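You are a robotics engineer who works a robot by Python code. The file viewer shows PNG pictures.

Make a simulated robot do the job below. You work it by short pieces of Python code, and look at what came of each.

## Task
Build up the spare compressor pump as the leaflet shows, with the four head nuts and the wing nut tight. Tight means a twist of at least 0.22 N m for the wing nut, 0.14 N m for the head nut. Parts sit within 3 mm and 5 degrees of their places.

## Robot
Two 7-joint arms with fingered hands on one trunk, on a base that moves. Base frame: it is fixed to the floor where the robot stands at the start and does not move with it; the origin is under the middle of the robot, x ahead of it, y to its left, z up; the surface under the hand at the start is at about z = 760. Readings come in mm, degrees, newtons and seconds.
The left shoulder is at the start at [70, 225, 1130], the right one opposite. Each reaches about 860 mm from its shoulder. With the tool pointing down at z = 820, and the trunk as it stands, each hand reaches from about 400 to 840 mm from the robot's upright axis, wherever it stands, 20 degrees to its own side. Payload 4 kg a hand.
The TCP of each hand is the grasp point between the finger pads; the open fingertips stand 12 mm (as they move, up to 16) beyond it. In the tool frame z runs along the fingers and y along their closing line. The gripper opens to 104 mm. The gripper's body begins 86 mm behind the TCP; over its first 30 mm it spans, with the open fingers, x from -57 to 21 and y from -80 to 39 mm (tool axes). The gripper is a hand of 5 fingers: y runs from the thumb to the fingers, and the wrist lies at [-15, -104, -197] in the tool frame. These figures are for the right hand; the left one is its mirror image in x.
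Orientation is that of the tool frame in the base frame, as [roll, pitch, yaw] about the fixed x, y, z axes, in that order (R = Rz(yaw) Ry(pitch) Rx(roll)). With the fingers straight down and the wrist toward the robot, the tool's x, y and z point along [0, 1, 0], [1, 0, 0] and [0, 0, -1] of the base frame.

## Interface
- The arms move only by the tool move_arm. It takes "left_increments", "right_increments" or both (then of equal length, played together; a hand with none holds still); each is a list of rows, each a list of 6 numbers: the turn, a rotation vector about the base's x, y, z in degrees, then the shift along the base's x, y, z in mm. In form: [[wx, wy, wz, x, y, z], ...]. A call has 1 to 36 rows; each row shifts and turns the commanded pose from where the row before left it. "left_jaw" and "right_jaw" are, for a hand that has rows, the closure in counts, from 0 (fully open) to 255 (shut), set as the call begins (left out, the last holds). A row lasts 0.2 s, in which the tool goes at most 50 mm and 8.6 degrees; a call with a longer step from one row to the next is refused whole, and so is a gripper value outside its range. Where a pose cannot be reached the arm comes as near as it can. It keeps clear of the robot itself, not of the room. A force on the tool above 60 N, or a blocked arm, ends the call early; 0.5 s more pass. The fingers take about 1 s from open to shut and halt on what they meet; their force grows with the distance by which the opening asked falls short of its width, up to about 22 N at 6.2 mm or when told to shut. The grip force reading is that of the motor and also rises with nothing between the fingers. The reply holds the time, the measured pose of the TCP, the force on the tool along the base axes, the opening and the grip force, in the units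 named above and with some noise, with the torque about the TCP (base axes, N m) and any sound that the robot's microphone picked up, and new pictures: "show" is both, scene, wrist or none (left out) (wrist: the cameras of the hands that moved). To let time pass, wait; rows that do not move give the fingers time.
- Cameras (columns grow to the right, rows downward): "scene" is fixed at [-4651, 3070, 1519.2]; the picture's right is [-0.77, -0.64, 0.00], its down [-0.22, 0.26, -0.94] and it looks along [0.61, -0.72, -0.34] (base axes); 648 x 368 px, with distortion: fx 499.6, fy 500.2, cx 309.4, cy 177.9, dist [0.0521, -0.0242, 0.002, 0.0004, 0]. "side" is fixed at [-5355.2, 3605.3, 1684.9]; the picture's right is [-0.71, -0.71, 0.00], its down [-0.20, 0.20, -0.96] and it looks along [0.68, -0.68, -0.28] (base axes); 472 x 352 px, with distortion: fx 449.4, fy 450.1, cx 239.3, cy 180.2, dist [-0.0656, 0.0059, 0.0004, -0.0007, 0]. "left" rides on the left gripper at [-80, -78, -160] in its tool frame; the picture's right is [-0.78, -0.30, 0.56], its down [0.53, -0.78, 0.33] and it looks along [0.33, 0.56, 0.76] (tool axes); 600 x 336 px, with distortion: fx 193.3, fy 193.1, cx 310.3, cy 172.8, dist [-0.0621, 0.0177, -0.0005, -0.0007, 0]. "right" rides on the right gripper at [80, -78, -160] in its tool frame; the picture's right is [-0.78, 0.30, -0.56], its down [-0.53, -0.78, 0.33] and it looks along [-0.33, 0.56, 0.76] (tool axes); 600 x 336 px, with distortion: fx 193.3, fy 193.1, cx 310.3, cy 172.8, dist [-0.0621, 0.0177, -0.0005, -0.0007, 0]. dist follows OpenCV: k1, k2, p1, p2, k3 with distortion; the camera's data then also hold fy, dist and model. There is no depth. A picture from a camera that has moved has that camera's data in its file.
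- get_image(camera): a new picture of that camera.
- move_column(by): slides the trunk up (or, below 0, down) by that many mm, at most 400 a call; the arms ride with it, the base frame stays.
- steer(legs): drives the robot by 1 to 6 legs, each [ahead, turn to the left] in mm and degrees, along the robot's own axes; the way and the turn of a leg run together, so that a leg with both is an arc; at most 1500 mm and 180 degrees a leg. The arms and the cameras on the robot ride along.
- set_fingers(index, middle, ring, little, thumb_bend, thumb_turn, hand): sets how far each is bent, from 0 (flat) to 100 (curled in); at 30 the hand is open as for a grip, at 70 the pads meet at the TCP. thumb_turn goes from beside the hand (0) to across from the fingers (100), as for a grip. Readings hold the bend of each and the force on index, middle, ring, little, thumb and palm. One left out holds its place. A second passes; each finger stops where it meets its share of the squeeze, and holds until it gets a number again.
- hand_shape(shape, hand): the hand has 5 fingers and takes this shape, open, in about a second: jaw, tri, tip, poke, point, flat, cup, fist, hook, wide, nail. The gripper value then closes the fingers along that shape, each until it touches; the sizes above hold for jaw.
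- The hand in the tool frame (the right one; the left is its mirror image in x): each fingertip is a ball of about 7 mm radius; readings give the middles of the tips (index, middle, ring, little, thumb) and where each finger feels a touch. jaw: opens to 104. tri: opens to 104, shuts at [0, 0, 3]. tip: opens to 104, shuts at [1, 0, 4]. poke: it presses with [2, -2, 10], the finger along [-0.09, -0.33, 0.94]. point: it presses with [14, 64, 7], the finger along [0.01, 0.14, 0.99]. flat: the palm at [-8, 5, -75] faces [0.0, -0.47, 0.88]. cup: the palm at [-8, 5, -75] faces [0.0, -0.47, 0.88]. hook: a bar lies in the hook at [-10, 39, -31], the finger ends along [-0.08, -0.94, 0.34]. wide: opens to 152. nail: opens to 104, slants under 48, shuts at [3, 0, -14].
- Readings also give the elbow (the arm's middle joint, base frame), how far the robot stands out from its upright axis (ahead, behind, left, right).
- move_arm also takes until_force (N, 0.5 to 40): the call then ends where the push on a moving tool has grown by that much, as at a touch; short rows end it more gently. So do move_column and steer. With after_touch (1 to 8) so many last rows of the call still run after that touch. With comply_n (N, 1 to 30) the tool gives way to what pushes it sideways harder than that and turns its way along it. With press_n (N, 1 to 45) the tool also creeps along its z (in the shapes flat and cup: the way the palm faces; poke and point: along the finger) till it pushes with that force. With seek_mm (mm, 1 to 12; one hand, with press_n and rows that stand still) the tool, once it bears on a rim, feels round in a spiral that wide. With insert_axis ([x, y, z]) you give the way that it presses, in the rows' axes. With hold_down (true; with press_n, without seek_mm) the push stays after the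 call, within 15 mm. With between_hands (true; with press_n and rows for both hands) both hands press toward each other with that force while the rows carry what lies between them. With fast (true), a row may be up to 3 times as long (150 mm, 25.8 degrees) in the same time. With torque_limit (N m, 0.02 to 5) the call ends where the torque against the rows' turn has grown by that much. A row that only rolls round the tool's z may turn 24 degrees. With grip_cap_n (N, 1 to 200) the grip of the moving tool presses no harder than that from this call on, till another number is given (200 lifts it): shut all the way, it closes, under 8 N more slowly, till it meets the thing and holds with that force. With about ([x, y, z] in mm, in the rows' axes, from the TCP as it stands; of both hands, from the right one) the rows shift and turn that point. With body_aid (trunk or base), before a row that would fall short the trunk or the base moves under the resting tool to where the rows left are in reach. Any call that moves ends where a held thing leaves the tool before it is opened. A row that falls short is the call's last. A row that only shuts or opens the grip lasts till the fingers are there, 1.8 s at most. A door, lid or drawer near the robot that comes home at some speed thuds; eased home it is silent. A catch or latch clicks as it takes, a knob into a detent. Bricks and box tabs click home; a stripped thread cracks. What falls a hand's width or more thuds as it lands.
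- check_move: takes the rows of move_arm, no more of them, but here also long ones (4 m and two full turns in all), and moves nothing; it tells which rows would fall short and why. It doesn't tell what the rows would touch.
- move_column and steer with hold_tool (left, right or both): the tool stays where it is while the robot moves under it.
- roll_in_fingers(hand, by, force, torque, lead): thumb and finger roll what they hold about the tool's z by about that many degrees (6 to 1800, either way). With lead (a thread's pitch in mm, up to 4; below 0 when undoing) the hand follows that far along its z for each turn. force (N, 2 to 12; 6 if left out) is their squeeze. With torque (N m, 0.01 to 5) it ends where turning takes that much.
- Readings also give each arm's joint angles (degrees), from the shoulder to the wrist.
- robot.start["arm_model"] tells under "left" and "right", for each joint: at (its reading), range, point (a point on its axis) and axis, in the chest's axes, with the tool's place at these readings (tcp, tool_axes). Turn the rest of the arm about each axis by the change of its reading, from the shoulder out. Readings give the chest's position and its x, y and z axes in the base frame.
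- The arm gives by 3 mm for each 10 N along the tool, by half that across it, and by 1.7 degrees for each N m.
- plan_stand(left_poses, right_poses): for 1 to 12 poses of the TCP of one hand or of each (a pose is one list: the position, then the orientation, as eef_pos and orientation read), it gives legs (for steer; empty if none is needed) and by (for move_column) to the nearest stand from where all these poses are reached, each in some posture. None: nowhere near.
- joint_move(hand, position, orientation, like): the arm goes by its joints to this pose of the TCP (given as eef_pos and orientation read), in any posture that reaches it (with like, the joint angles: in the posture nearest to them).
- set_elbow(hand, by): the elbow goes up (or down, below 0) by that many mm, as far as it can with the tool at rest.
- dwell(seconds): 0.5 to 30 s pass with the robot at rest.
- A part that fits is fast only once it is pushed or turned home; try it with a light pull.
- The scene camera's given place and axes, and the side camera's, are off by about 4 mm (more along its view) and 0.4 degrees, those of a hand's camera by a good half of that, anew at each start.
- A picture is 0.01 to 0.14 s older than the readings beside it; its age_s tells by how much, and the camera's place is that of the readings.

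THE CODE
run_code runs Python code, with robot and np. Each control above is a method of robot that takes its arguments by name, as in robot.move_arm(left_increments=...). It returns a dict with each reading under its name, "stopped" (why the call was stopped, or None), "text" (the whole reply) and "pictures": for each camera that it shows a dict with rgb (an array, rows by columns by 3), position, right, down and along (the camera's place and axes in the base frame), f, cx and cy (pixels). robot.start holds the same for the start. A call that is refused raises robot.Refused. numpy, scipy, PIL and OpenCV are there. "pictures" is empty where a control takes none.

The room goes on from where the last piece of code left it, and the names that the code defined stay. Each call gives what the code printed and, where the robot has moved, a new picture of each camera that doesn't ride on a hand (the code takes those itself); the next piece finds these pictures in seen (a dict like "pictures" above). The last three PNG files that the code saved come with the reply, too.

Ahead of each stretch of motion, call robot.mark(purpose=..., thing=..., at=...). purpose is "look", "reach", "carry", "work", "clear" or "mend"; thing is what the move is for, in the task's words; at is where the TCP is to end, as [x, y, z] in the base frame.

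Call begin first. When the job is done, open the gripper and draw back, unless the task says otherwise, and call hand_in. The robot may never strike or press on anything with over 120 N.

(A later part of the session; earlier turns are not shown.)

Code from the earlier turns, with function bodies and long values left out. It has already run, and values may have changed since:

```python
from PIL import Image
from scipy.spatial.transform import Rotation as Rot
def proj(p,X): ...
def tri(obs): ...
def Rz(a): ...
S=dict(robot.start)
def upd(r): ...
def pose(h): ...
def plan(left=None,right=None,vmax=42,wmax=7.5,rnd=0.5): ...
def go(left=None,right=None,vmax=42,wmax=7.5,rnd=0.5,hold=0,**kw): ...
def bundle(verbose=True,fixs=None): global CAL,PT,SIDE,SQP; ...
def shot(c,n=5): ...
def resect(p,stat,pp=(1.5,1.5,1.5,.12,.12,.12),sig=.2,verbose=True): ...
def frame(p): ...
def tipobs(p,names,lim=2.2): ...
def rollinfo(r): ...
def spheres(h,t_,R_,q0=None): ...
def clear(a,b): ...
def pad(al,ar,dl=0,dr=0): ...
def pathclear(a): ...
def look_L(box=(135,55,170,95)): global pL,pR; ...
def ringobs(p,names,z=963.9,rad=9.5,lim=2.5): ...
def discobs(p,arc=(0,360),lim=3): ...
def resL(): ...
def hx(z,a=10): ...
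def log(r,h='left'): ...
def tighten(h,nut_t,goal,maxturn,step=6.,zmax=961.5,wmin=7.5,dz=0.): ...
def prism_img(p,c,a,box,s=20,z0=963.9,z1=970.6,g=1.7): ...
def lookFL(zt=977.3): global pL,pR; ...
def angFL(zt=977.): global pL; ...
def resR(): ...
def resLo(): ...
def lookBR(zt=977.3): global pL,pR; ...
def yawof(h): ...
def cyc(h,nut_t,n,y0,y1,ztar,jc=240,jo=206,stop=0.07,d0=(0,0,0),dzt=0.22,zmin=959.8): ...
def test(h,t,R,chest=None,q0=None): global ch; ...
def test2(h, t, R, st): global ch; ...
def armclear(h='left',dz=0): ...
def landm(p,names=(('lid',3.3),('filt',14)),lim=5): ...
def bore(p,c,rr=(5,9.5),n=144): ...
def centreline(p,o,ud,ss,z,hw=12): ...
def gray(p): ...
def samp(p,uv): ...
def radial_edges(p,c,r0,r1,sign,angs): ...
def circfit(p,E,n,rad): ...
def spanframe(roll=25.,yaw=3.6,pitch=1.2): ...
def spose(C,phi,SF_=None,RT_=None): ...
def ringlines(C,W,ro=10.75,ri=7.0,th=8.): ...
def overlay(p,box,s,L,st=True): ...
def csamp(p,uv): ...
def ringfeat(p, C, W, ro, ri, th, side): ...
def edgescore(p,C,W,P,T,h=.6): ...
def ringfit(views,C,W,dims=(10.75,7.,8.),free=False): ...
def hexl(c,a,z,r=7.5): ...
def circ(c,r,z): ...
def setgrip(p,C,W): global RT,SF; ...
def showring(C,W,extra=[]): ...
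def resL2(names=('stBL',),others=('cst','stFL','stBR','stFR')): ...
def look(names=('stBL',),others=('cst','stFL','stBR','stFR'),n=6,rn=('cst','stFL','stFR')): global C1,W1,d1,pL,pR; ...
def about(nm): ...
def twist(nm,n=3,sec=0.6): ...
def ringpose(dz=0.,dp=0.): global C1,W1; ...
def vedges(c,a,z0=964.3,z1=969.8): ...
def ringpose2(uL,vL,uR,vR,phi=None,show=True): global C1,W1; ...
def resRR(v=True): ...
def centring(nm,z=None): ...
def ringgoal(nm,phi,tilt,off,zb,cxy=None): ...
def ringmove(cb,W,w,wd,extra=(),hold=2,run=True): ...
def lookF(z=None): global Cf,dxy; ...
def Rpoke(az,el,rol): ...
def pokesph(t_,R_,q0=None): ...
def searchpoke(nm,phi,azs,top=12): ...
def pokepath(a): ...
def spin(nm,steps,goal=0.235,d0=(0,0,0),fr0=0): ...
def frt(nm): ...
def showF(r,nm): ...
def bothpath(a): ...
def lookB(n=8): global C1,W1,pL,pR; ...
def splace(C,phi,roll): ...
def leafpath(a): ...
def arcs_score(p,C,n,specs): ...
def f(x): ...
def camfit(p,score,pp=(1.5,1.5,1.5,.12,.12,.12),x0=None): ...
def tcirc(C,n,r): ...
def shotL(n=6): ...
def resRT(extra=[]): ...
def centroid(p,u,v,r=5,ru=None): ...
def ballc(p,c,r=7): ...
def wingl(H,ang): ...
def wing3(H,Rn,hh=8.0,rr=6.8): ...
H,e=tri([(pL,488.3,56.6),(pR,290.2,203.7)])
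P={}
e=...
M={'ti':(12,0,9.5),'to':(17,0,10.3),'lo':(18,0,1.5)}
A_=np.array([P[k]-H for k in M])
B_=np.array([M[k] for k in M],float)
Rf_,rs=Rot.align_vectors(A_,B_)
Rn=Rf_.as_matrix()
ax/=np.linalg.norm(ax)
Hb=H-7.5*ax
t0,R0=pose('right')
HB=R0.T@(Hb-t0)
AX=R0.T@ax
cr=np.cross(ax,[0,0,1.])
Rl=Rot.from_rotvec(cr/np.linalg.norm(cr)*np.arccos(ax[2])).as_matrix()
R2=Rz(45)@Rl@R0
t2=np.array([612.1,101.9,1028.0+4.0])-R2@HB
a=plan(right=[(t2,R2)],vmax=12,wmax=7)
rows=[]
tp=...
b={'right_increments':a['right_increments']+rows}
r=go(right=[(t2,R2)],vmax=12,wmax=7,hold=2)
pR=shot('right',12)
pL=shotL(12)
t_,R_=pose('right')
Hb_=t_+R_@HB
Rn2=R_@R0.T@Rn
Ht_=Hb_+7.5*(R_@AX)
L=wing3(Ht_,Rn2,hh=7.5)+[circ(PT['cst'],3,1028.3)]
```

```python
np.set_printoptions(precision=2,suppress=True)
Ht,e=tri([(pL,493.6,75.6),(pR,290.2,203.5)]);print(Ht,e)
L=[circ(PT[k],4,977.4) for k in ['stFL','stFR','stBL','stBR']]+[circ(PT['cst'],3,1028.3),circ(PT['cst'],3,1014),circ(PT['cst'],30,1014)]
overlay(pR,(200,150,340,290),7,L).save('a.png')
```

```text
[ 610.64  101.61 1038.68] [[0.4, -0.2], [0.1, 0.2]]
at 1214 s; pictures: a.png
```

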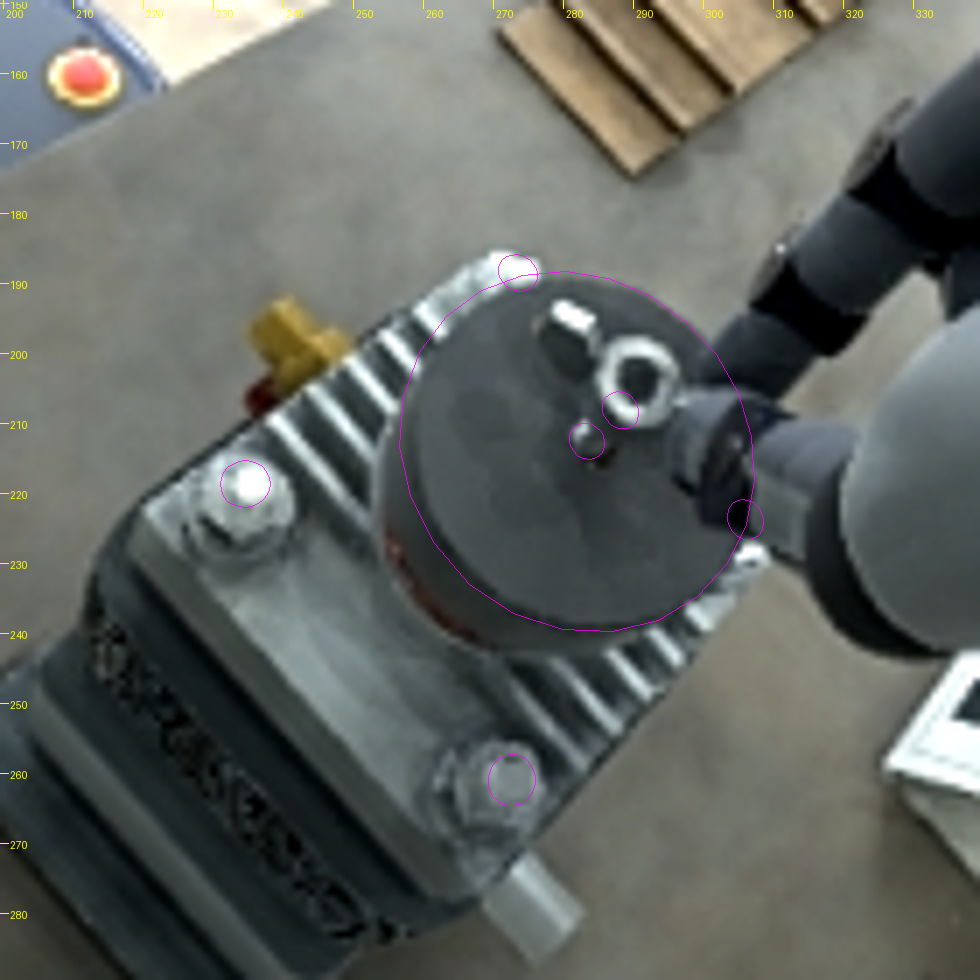

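```python
resect(pR,tipobs(pR,['stFR','stBR'],lim=1.5))
Ht,e=tri([(pL,493.6,75.6),(pR,290.2,203.5)]);print(Ht,e)
print(proj(pL,PT['cst']),proj(pL,[611.75,103,1028.3]))
t_,R_=pose('right');Rn2=R_@R0.T@Rn
L=wing3(Ht,Rn2,hh=7.5)+[circ(PT['cst'],3,1028.3),circ(PT['cst'],3,1014)]
overlay(pL,(450,45,545,125),10,L).save('b.png')
overlay(pR,(268,186,304,222),24,L).save('c.png')
```

```text
resect [-0.31, -0.31, 0.0, 0.05, -0.05, -0.12] stFR(-0.9,0.4) stBR(0.6,-0.5)
[ 610.38  101.35 1038.68] [[1.0, -0.5], [0.2, 0.4]]
[493.9   92.36] [494.4   92.22]
at 1214 s; pictures: b.png, c.png
```

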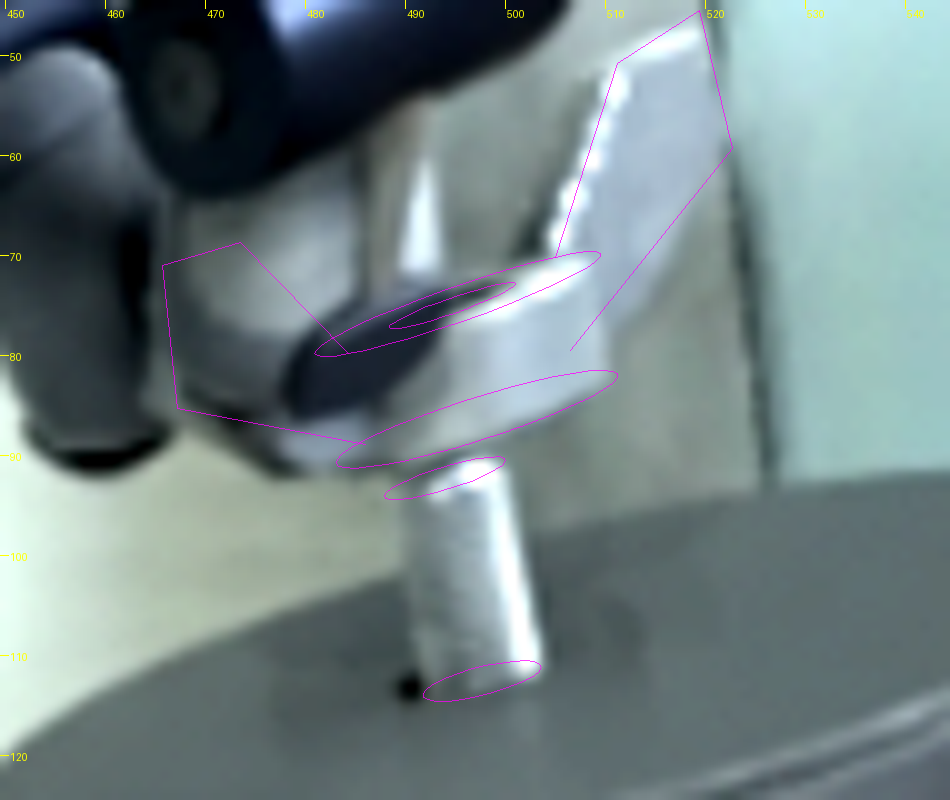

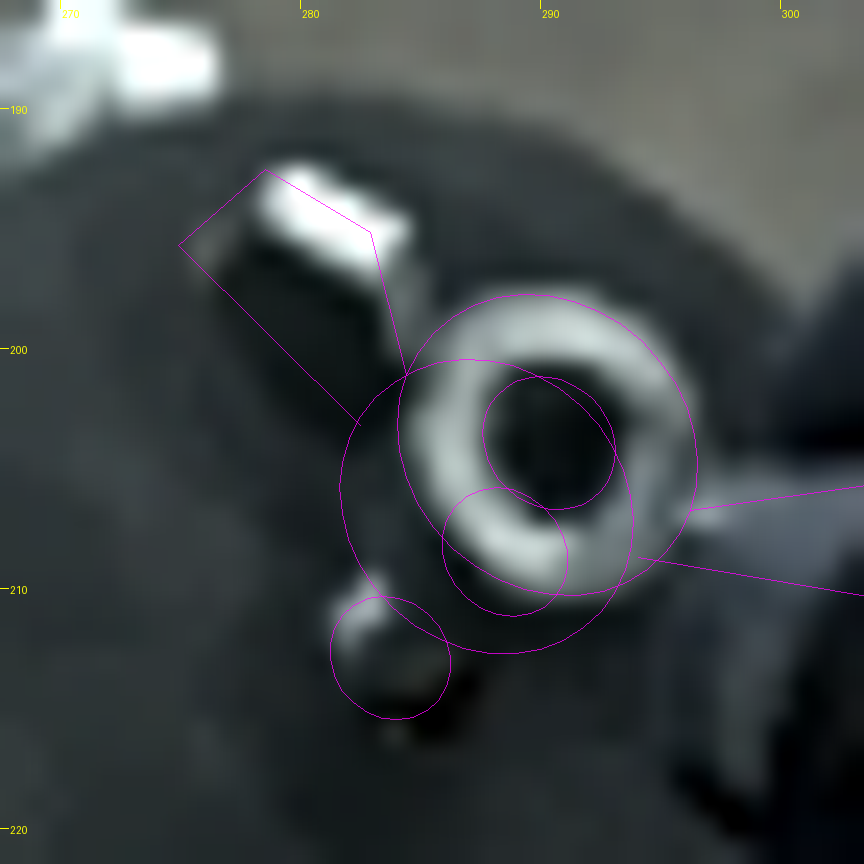

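```python
t_,R_=pose('right')
robot.mark(purpose='carry',thing='wing nut',at=(t_+[1.1,1.1,-7]).round().tolist())
rows=[[0,0,0,.6,.6,-.4],[0,0,0,.5,.5,-.6]]+[[0,0,0,0,0,-.8]]*6+[[0]*6]*3
r=upd(robot.move_arm(right_increments=rows,until_force=2.2));log(r,'right')
def lookW(n=10):
    global pR,pL
    pR=shot('right',n);pL=shotL(n)
    L=[circ([611.8,103,1028.3],3,1028.3)]
    overlay(pL,(450,45,545,125),10,L).save('b.png')
    overlay(pR,(268,186,304,222),20,[]).save('c.png')
lookW()
```

```text
t1216.3 [621.9, 112.7, 1042.6] yaw-222.6 F [-0.07, -0.2, 0.01] T [0.0, 0.01, 0.02] w 4.0 g 16.0 ff 13.7 13.6 tips [1.4, 5.5, 2.4] [0.5, -5.3, 1.4] touch [1.1, 2.2, 2.4] [0.6, -1.1, 2.3]
at 1216 s; pictures: scene, side, b.png, c.png
```

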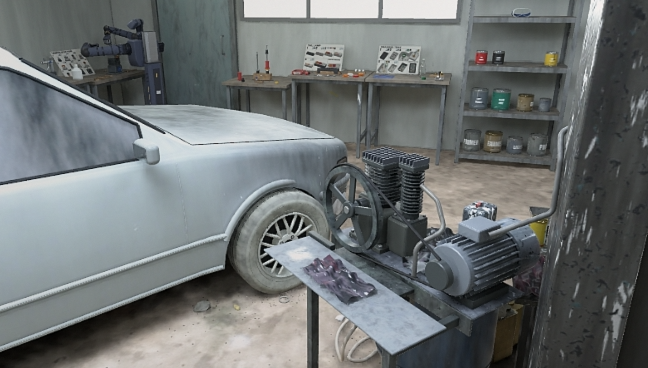

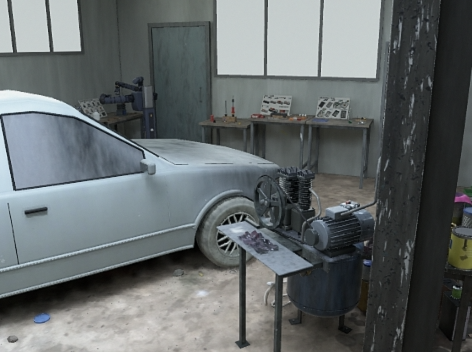

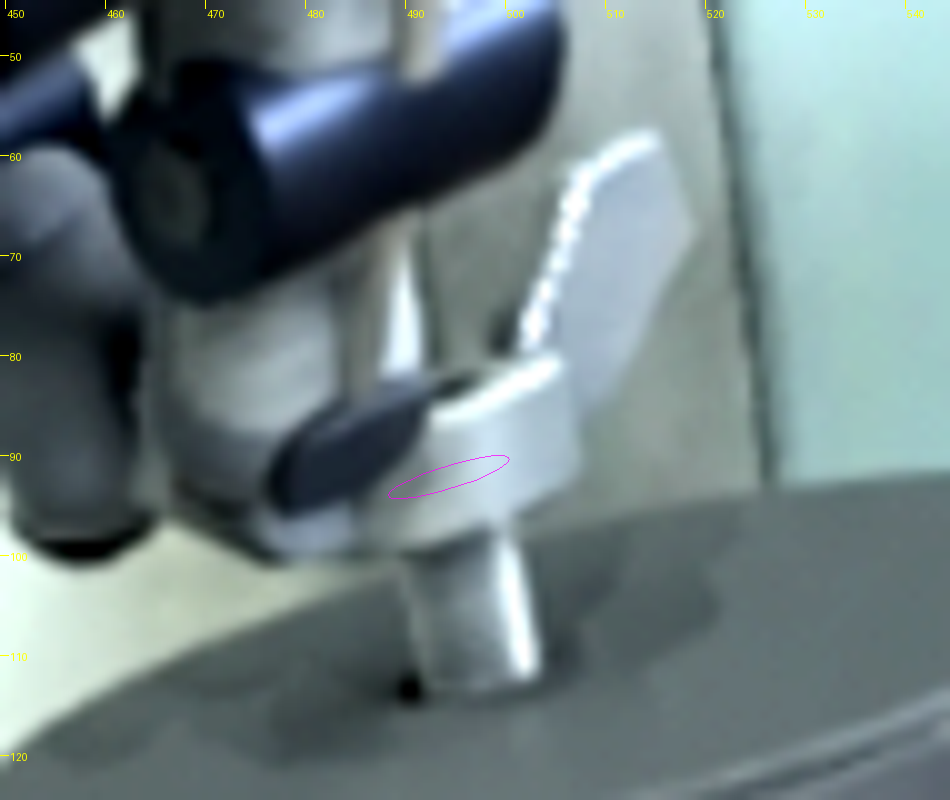

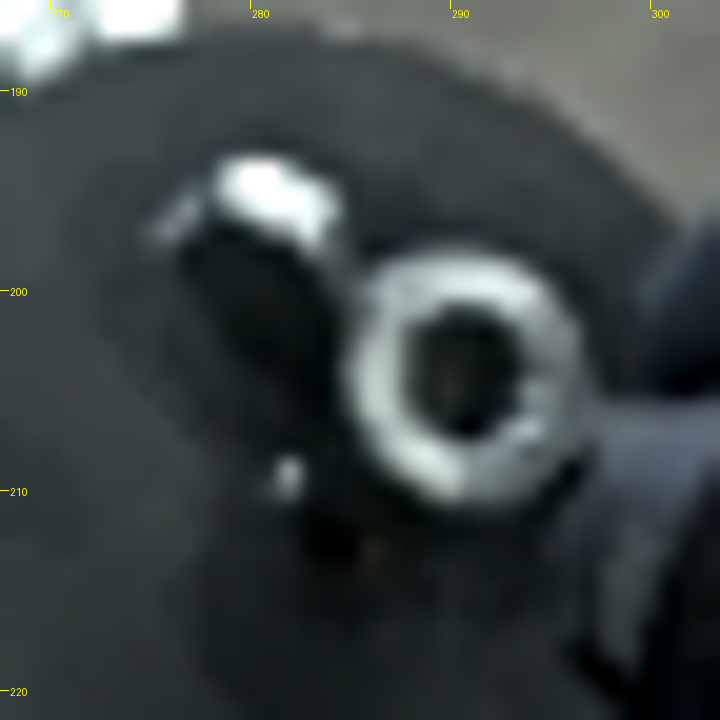

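```python
rows=[[0,0,0,0,0,-.7]]*7+[[0]*6]*3
r=upd(robot.move_arm(right_increments=rows,until_force=2.0));log(r,'right')
lookW()
```

```text
t1218.5 [622.7, 113.3, 1036.2] yaw-222.6 F [-0.67, -0.5, -0.21] T [-0.01, -0.04, 0.01] w 4.1 g 15.8 ff 13.8 13.5 tips [1.4, 5.5, 2.4] [0.9, -6.6, 1.7] touch [0.8, 2.5, 2.5] [0.5, -1.2, 1.8]
at 1219 s; pictures: scene, side, b.png, c.png
```

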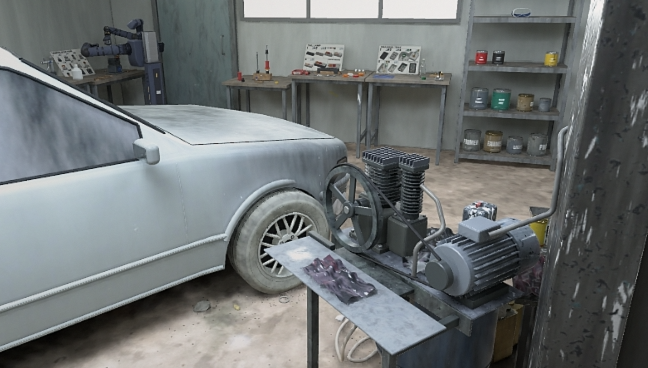

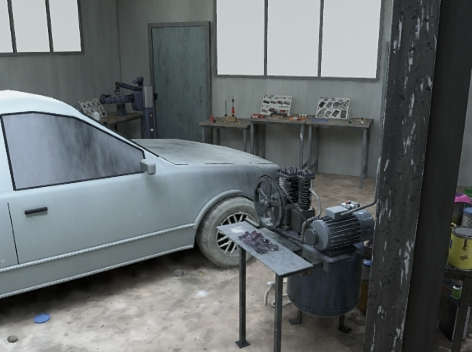

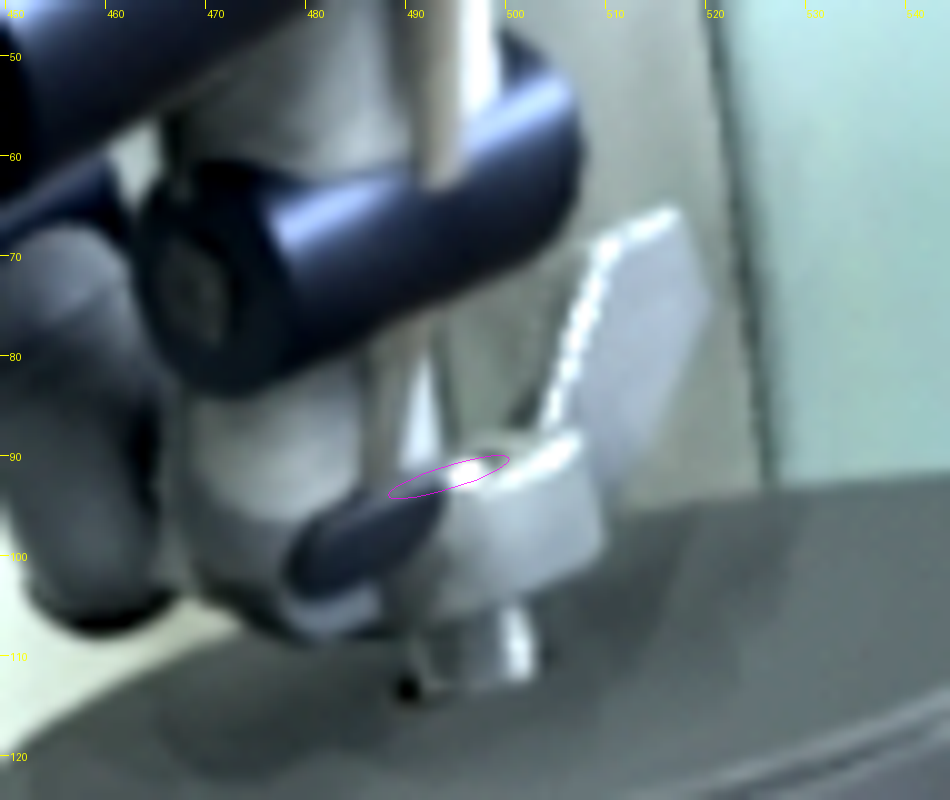

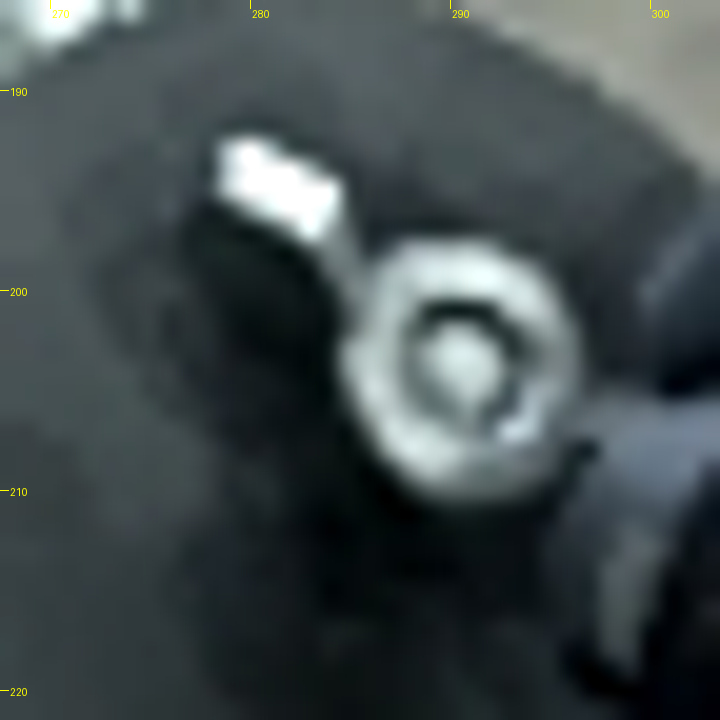

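```python
rows=[[0,0,0,.15,.1,-.6]]*3+[[0,0,0,0,0,-.6]]*3+[[0]*6]*3
r=upd(robot.move_arm(right_increments=rows,until_force=2.0));log(r,'right')
lookW()
```

```text
t1220.1 [621.4, 113.0, 1034.6] yaw-222.7 F [-1.0, -0.7, 0.5] T [-0.03, -0.01, 0.01] w 4.1 g 16.0 ff 14.1 13.8 tips [1.4, 5.5, 2.4] [0.9, -6.6, 1.7] touch [0.4, 1.9, 2.3] [1.3, -1.2, 2.3] stopped in row 5 (right hand): the force on the tool changed by as much as was asked; the commanded pose now lies on the row's line, as far along as the tool got
at 1220 s; pictures: scene, side, b.png, c.png
```

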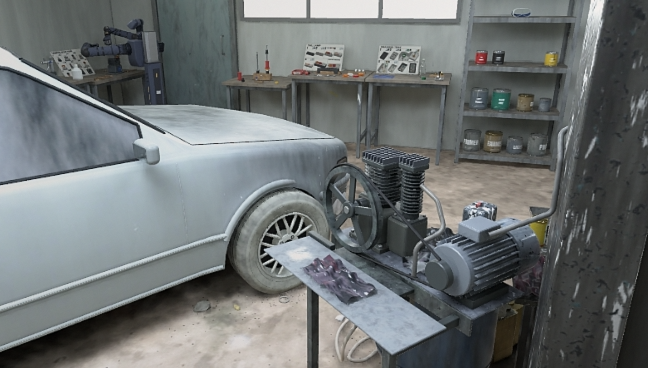

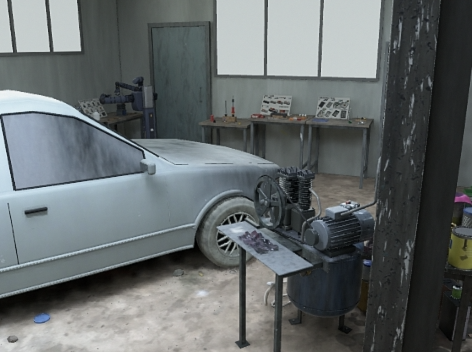

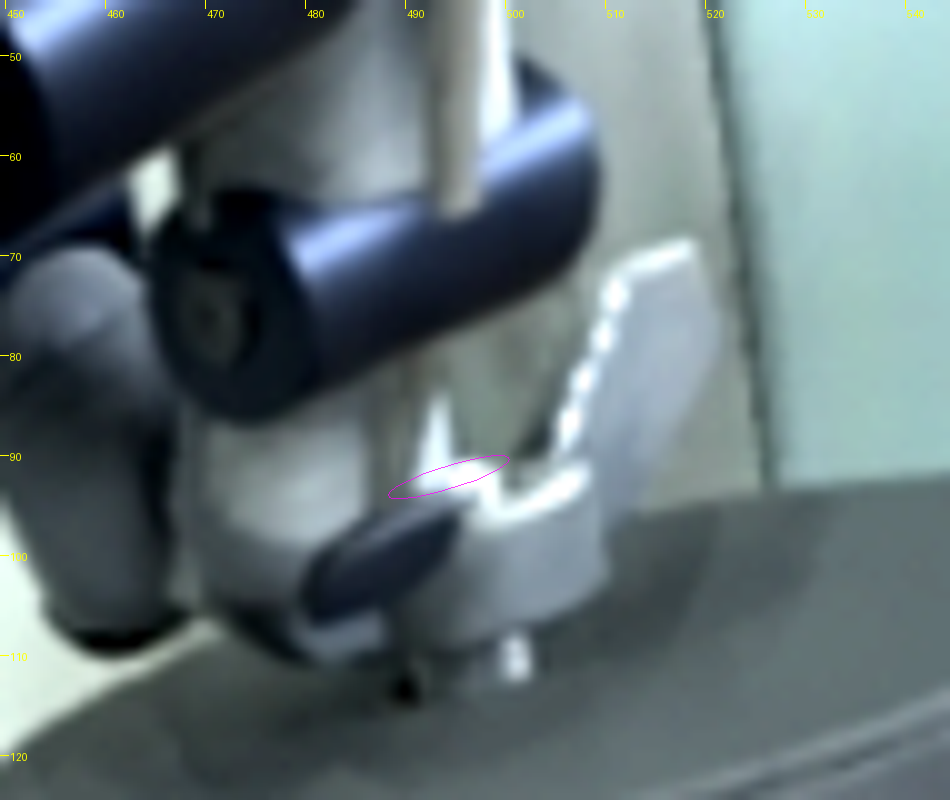

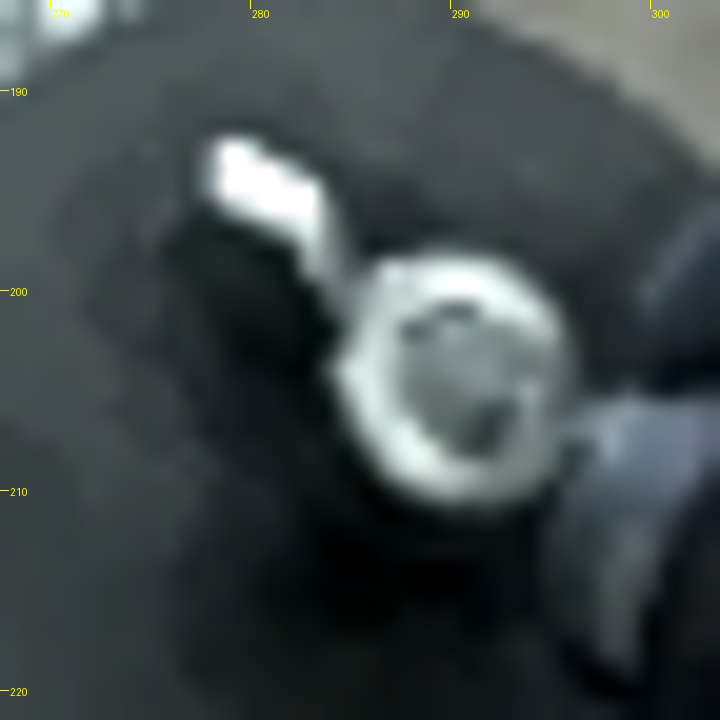

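```python
t_,R_=pose('right');ab=R_@HB;print(ab)
robot.mark(purpose='work',thing='wing nut',at=[612,88,1034])
ws=[3,6]+[8]*8+[6,3]
rows=[[0,0,-w,0,0,0] for w in ws];rows[0][3:5]=[-.15,-.1]
r=upd(robot.move_arm(right_increments=rows+[[0]*6]*2,about=ab.tolist(),press_n=2,insert_axis=[0,0,-1]));log(r,'right')
lookW()
```

```text
[-10.87 -10.32 -16.74]
t1223.0 [624.0, 93.5, 1034.7] yaw55.4 F [0.17, 3.02, 2.49] T [0.0, 0.02, 0.01] w 4.1 g 15.8 ff 15.6 12.9 tips [1.4, 5.5, 2.4] [0.9, -6.6, 1.7] touch [1.2, 1.7, 1.0] [0.5, -1.3, 2.6]
at 1223 s; pictures: scene, side, b.png, c.png
```

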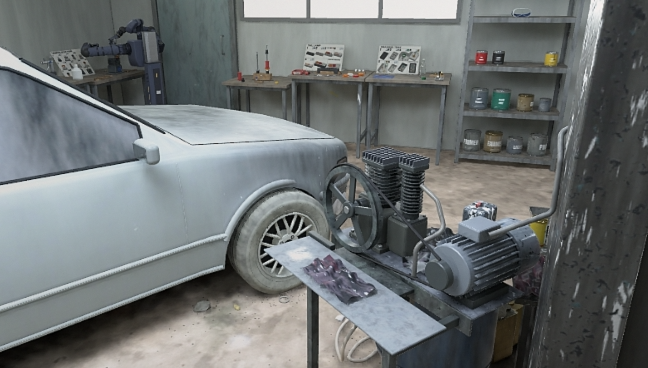

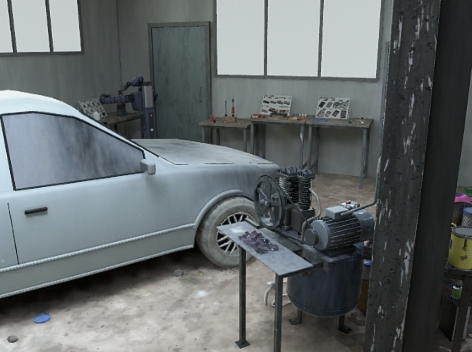

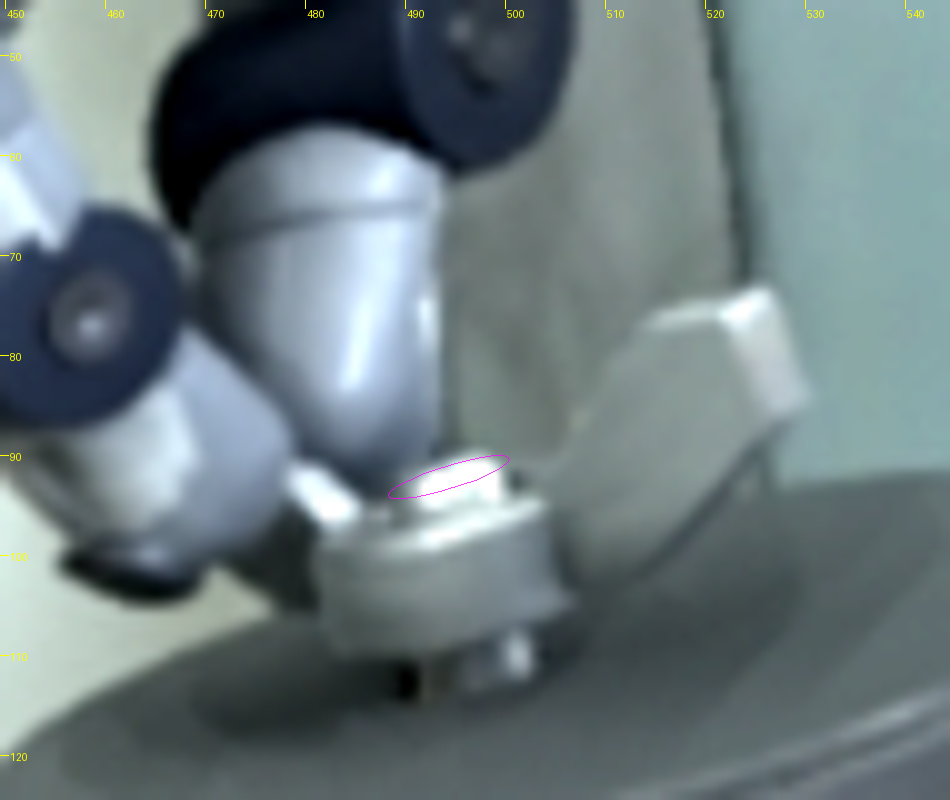

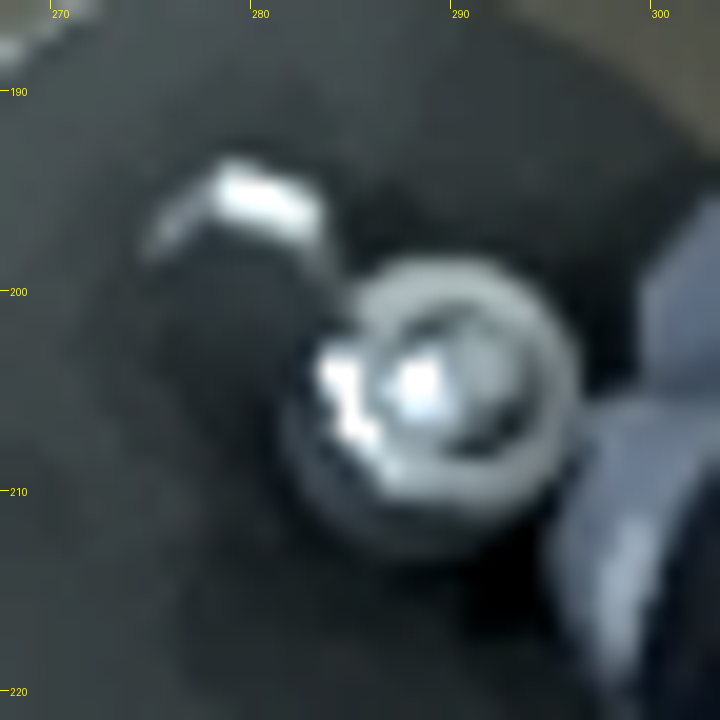

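```python
pR=shot('right',14);pL=shotL(14)
t_,R_=pose('right');Rn2=R_@R0.T@Rn;print(Rn2)
Ht,e=tri([(pL,493.5,96.0),(pR,290.2,204.3)]);print(Ht,e)
Wa,e=tri([(pL,523.8,74.8),(pR,278.6,194.8)]);print(Wa-Ht,e)
a_=np.degrees(np.arctan2(*(Wa-Ht)[[1,0]]));print(a_)
L=wing3(np.array([611.8,103,1025.7]),Rz(a_),hh=7.5)+[circ([611.8,103,0],3,1028.3),circ([611.8,103,0],3,1014)]
overlay(pL,(465,62,540,125),13,L).save('b.png')
overlay(pL,(465,62,540,125),13,[]).save('a.png')
overlay(pR,(268,186,304,222),20,L).save('c.png')
```

```text
[[-0.82 -0.57 -0.03]
 [ 0.57 -0.82 -0.  ]
 [-0.03 -0.02  1.  ]]
[ 612.16  102.21 1025.55] [[0.9, 0.1], [0.5, -0.1]]
[-14.5    7.92   9.47] [[0.9, -0.0], [0.4, -0.1]]
151.34134154109998
at 1223 s; pictures: b.png, a.png, c.png
```

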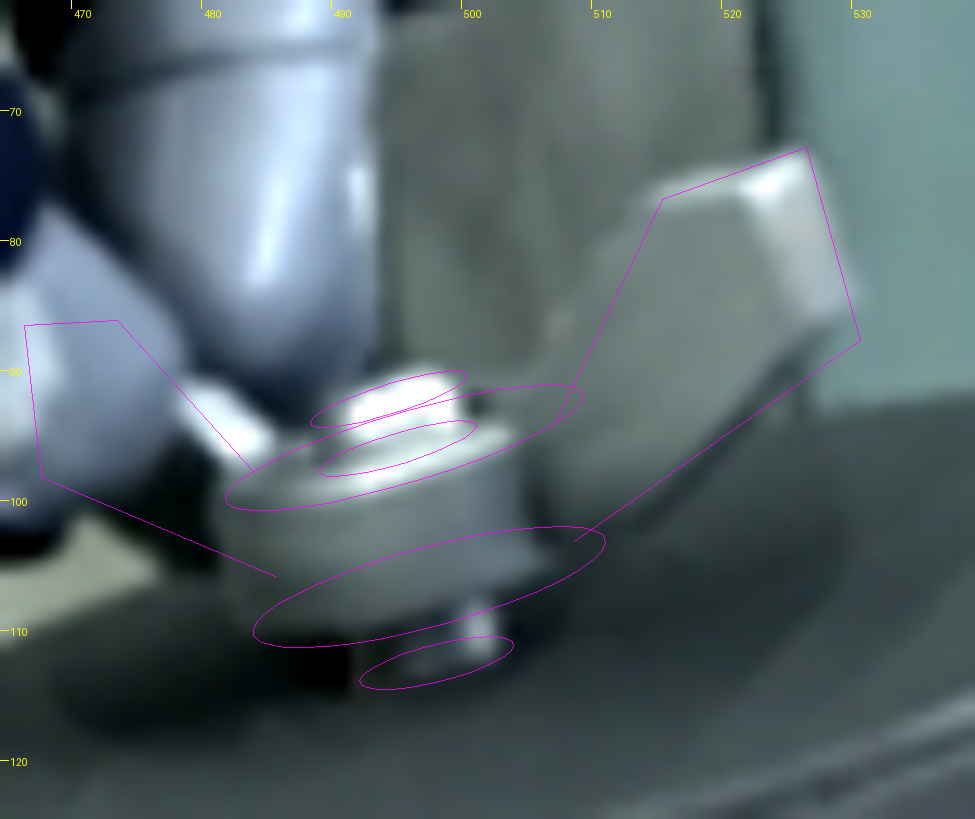

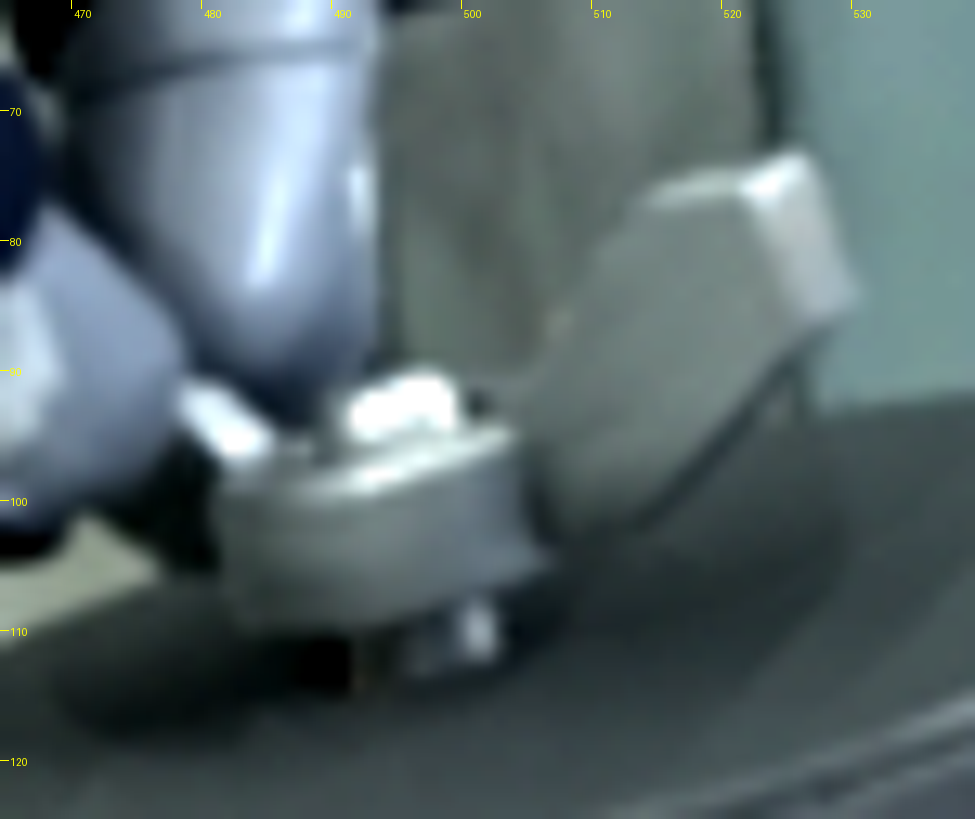

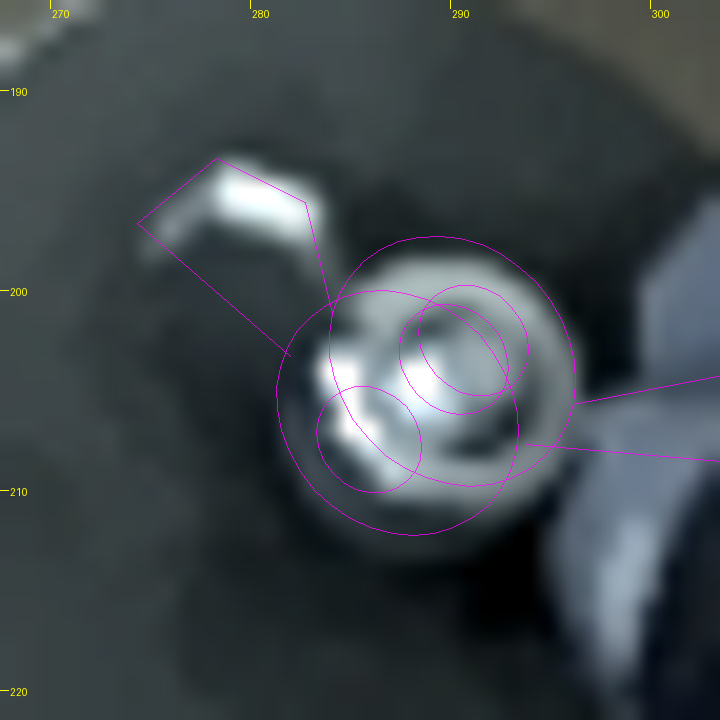

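```python
t_,R_=pose('right');ab=R_@HB;ab[:2]*=0.97;print(ab)
rows=[[0,0,-w,0,0,0] for w in ws];rows[0][3:5]=[-.15,.3];rows[1][3:5]=[-.15,.3]
print(robot.check_move(right_increments=rows,about=ab.tolist())['text'][:100])
r=upd(robot.move_arm(right_increments=rows+[[0]*6]*2,about=ab.tolist(),press_n=2,insert_axis=[0,0,-1]));log(r,'right')
lookW()
```

```text
[-11.3    9.12 -16.76]
every row is in reach
right fingertips at the last pose, as now bent (base frame): [[612.0, 90.0, 10
t1226.0 [606.6, 89.8, 1034.3] yaw-26.7 F [1.92, -1.8, 2.08] T [0.02, 0.02, -0.03] w 4.1 g 15.5 ff 14.9 13.0 tips [1.4, 5.5, 2.4] [0.1, -6.0, 2.0] touch [0.9, 1.5, 1.9] [1.3, -1.1, 3.1]
at 1226 s; pictures: scene, side, b.png, c.png
```

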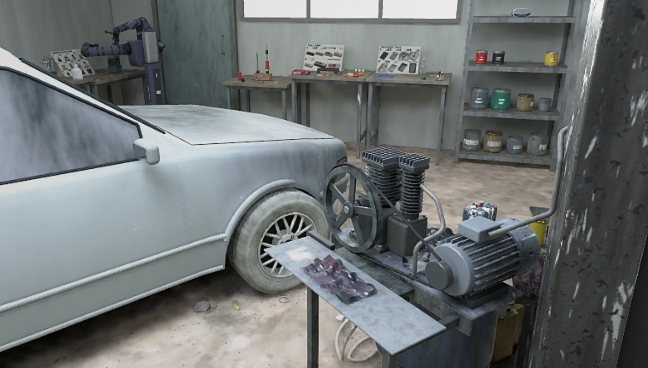

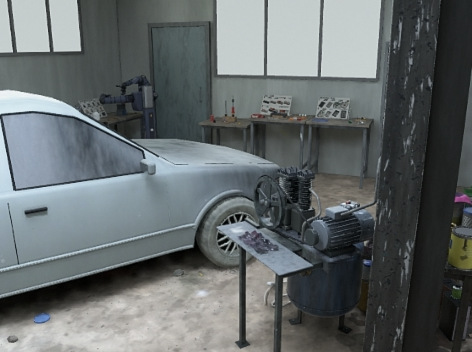

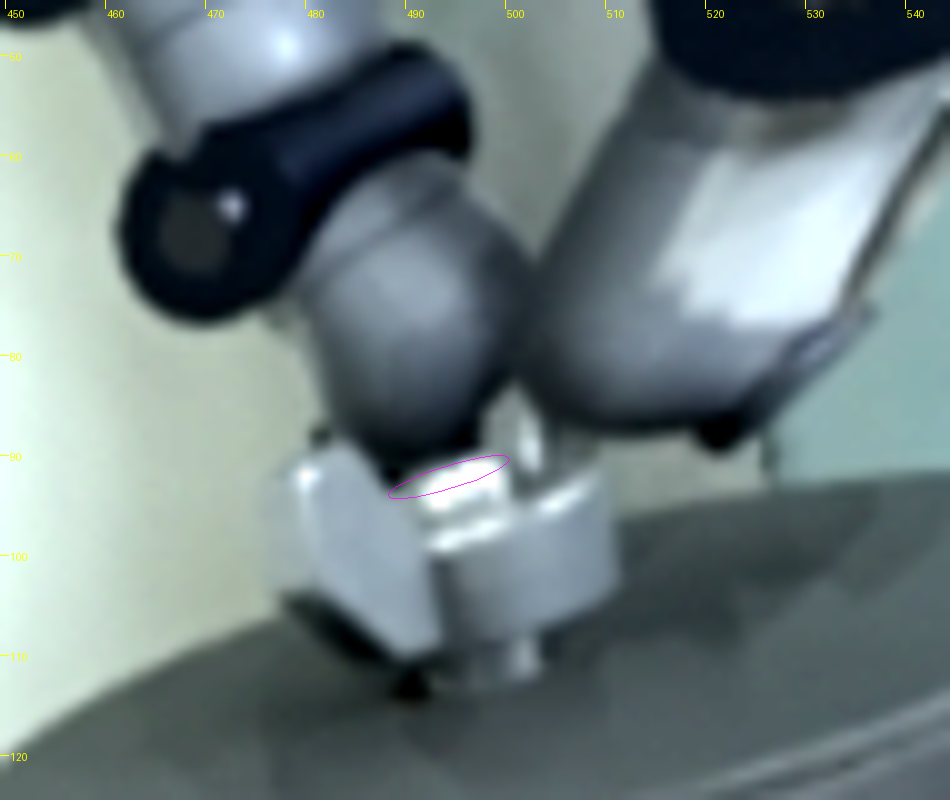

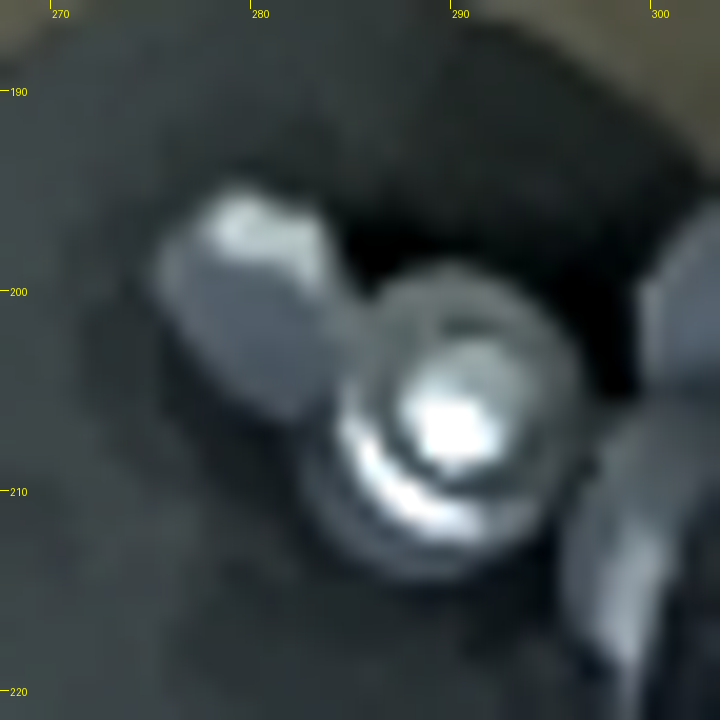

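```python
pLa=pL
rows=[[0,0,0,.15,-.15,.8]]*3+[[0]*6]*4
r=upd(robot.move_arm(right_increments=rows));log(r,'right')
lookW()
tile_=Image.new('RGB',(1200,640));tile_.paste(overlay(pLa,(470,80,520,125),12,[]),(0,0));tile_.paste(overlay(pL,(470,80,520,125),12,[]),(600,0));tile_.save('b.png')
```

```text
t1227.5 [607.0, 90.9, 1035.8] yaw-26.6 F [1.54, -1.98, -2.8] T [0.0, -0.01, -0.01] w 4.0 g 16.1 ff 14.0 12.4 tips [1.4, 5.5, 2.4] [0.1, -6.0, 2.0] touch [0.2, 1.6, 2.5] [0.6, -0.8, 3.7]
at 1228 s; pictures: scene, side, c.png, b.png
```

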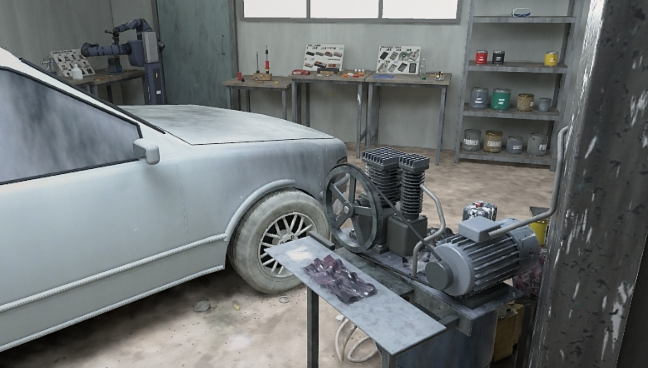

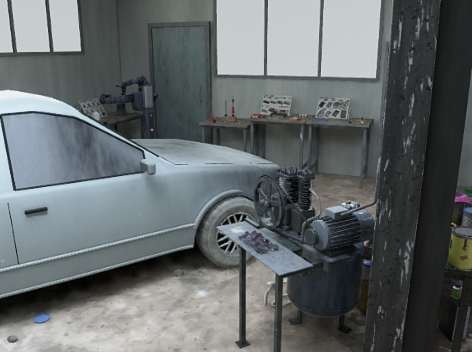

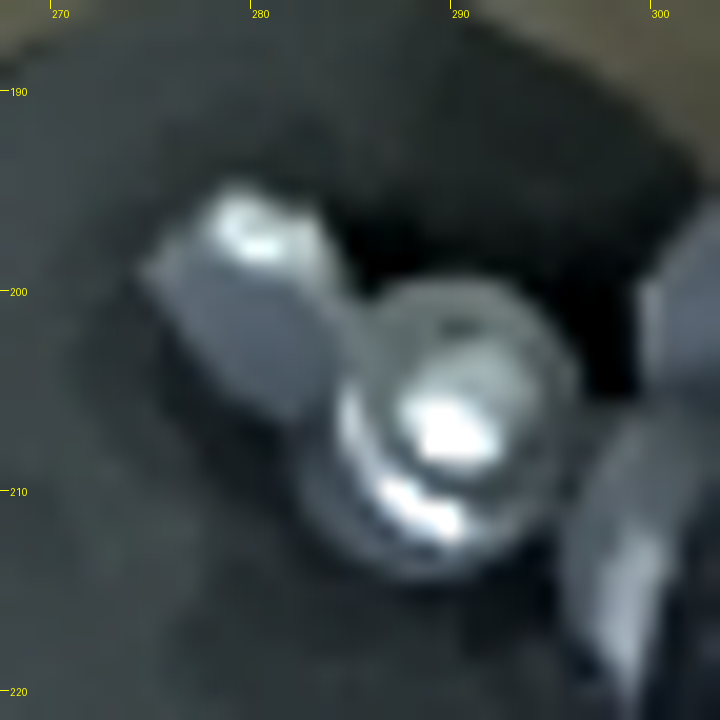

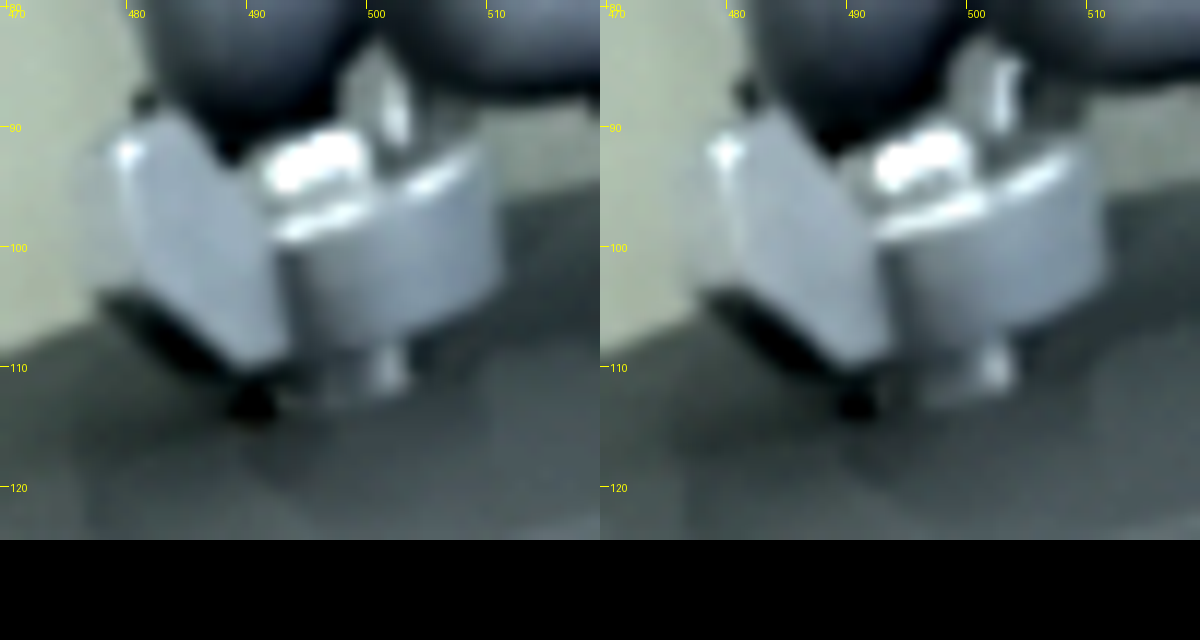

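```python
print([k for k in S if k.startswith('right')])
print({k:S[k] for k in S if k.startswith('right') and ('bend' in k or 'finger' in k)})
t_,R_=pose('right');print(R_)
tips=np.array(S['right_fingertips']);B=t_+R_@tips[0];print(B,t_+R_@tips[4])
tf,Rf2=frame(pR);print(tf-t_)
L=[ballc(pL,tf+Rf2@tips[0]),ballc(pL,tf+Rf2@tips[4])]
L=[l if isinstance(l,np.ndarray) else np.array(l) for l in L]
overlay(pL,(450,45,545,125),10,L+wing3(np.array([611.8,103,1025.3]),Rz(66),hh=7.5)).save('b.png')
print(S['text'])
```

```text
['right_eef_pos', 'right_orientation', 'right_contact_force', 'right_torque', 'right_grip_width', 'right_grip_force', 'right_shape', 'right_bend', 'right_finger forces', 'right_fingertips', 'right_joint angles', 'right_elbow', "right joints allow a turn about the tool's z of", 'right_mean force', 'right_touch']
{'right_bend': [70.0, 100.0, 100.0, 100.0, 70.0, 100.0], 'right_finger forces': [14.0, 0.1, 0.1, 0.0, 12.4, 0.1], 'right_fingertips': [[1.4, 5.5, 2.4], [-8.8, -1.3, -58.5], [-24.5, -4.7, -64.8], [-36.8, -4.4, -70.2], [0.1, -6.0, 2.0]]}
[[ 0.44  0.88  0.15]
 [ 0.88 -0.46  0.09]
 [ 0.15  0.09 -0.98]]
[ 612.84   89.83 1034.17] [ 602.05   93.92 1033.28]
[-0.07 -1.56 -1.28]
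time: 1227.5
left_eef_pos: [746.8, 184.8, 986.7]
left_orientation: [139.6, 11.2, 38.3]
left_contact_force: [0.6, -0.9, 0.7]
left_mean force: [0.06, -0.04, -0.12]
left_torque: [-0.04, 0.0, 0.02]
left_grip_width: 26.4
left_grip_force: 0.0
left_shape: nail
left_bend: [71.0, 93.0, 95.0, 96.0, 50.0, 100.0]
left_finger forces: [0.0, 0.0, 0.0, 0.0, 0.0, 0.0]
left_fingertips: [[-1.5, 20.7, -13.0], [8.9, -4.0, -47.2], [25.2, -7.4, -55.5], [35.2, -8.9, -61.4], [-2.5, -22.2, -14.5]]
left_joint angles: [81.6, 67.0, -76.1, 101.1, 135.3, -27.9, -36.9]
left_elbow: [375.8, 521.4, 1029.8]
right_eef_pos: [607.0, 90.9, 1035.8]
right_orientation: [174.5, -8.5, 63.4]
right_contact_force: [0.4, -2.1, -3.5]
right_mean force: [1.54, -1.98, -2.8]
right_torque: [0.0, -0.01, -0.01]
right_grip_width: 4.0
right_grip_force: 16.1
right_shape: tip
right_bend: [70.0, 100.0, 100.0, 100.0, 70.0, 100.0]
right_finger forces: [14.0, 0.1, 0.1, 0.0, 12.4, 0.1]
right_fingertips: [[1.4, 5.5, 2.4], [-8.8, -1.3, -58.5], [-24.5, -4.7, -64.8], [-36.8, -4.4, -70.2], [0.1, -6.0, 2.0]]
right_touch: [[0.2, 1.6, 2.5], -, -, -, [0.6, -0.8, 3.7]]
right_joint angles: [138.3, -1.9, -102.3, 98.5, 96.4, -88.3, 124.3]
right_elbow: [450.1, -194.2, 1288.5]
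right joints allow a turn about the tool's z of: [40.0, -240.0]
trunk travel left (down, up): [-540.0, 400.0]
robot x, y, heading: [160.9, -1.6, 0.1]
stands out: [632.0, 270.0, 591.0, 308.0]
chest position: [159.9, -0.7, 1046.9]
chest axes: [[1.0, 0.0001, -0.0007], [-0.0001, 1.0, 0.0002], [0.0007, -0.0002, 1.0]]
at 1228 s; pictures: b.png
```

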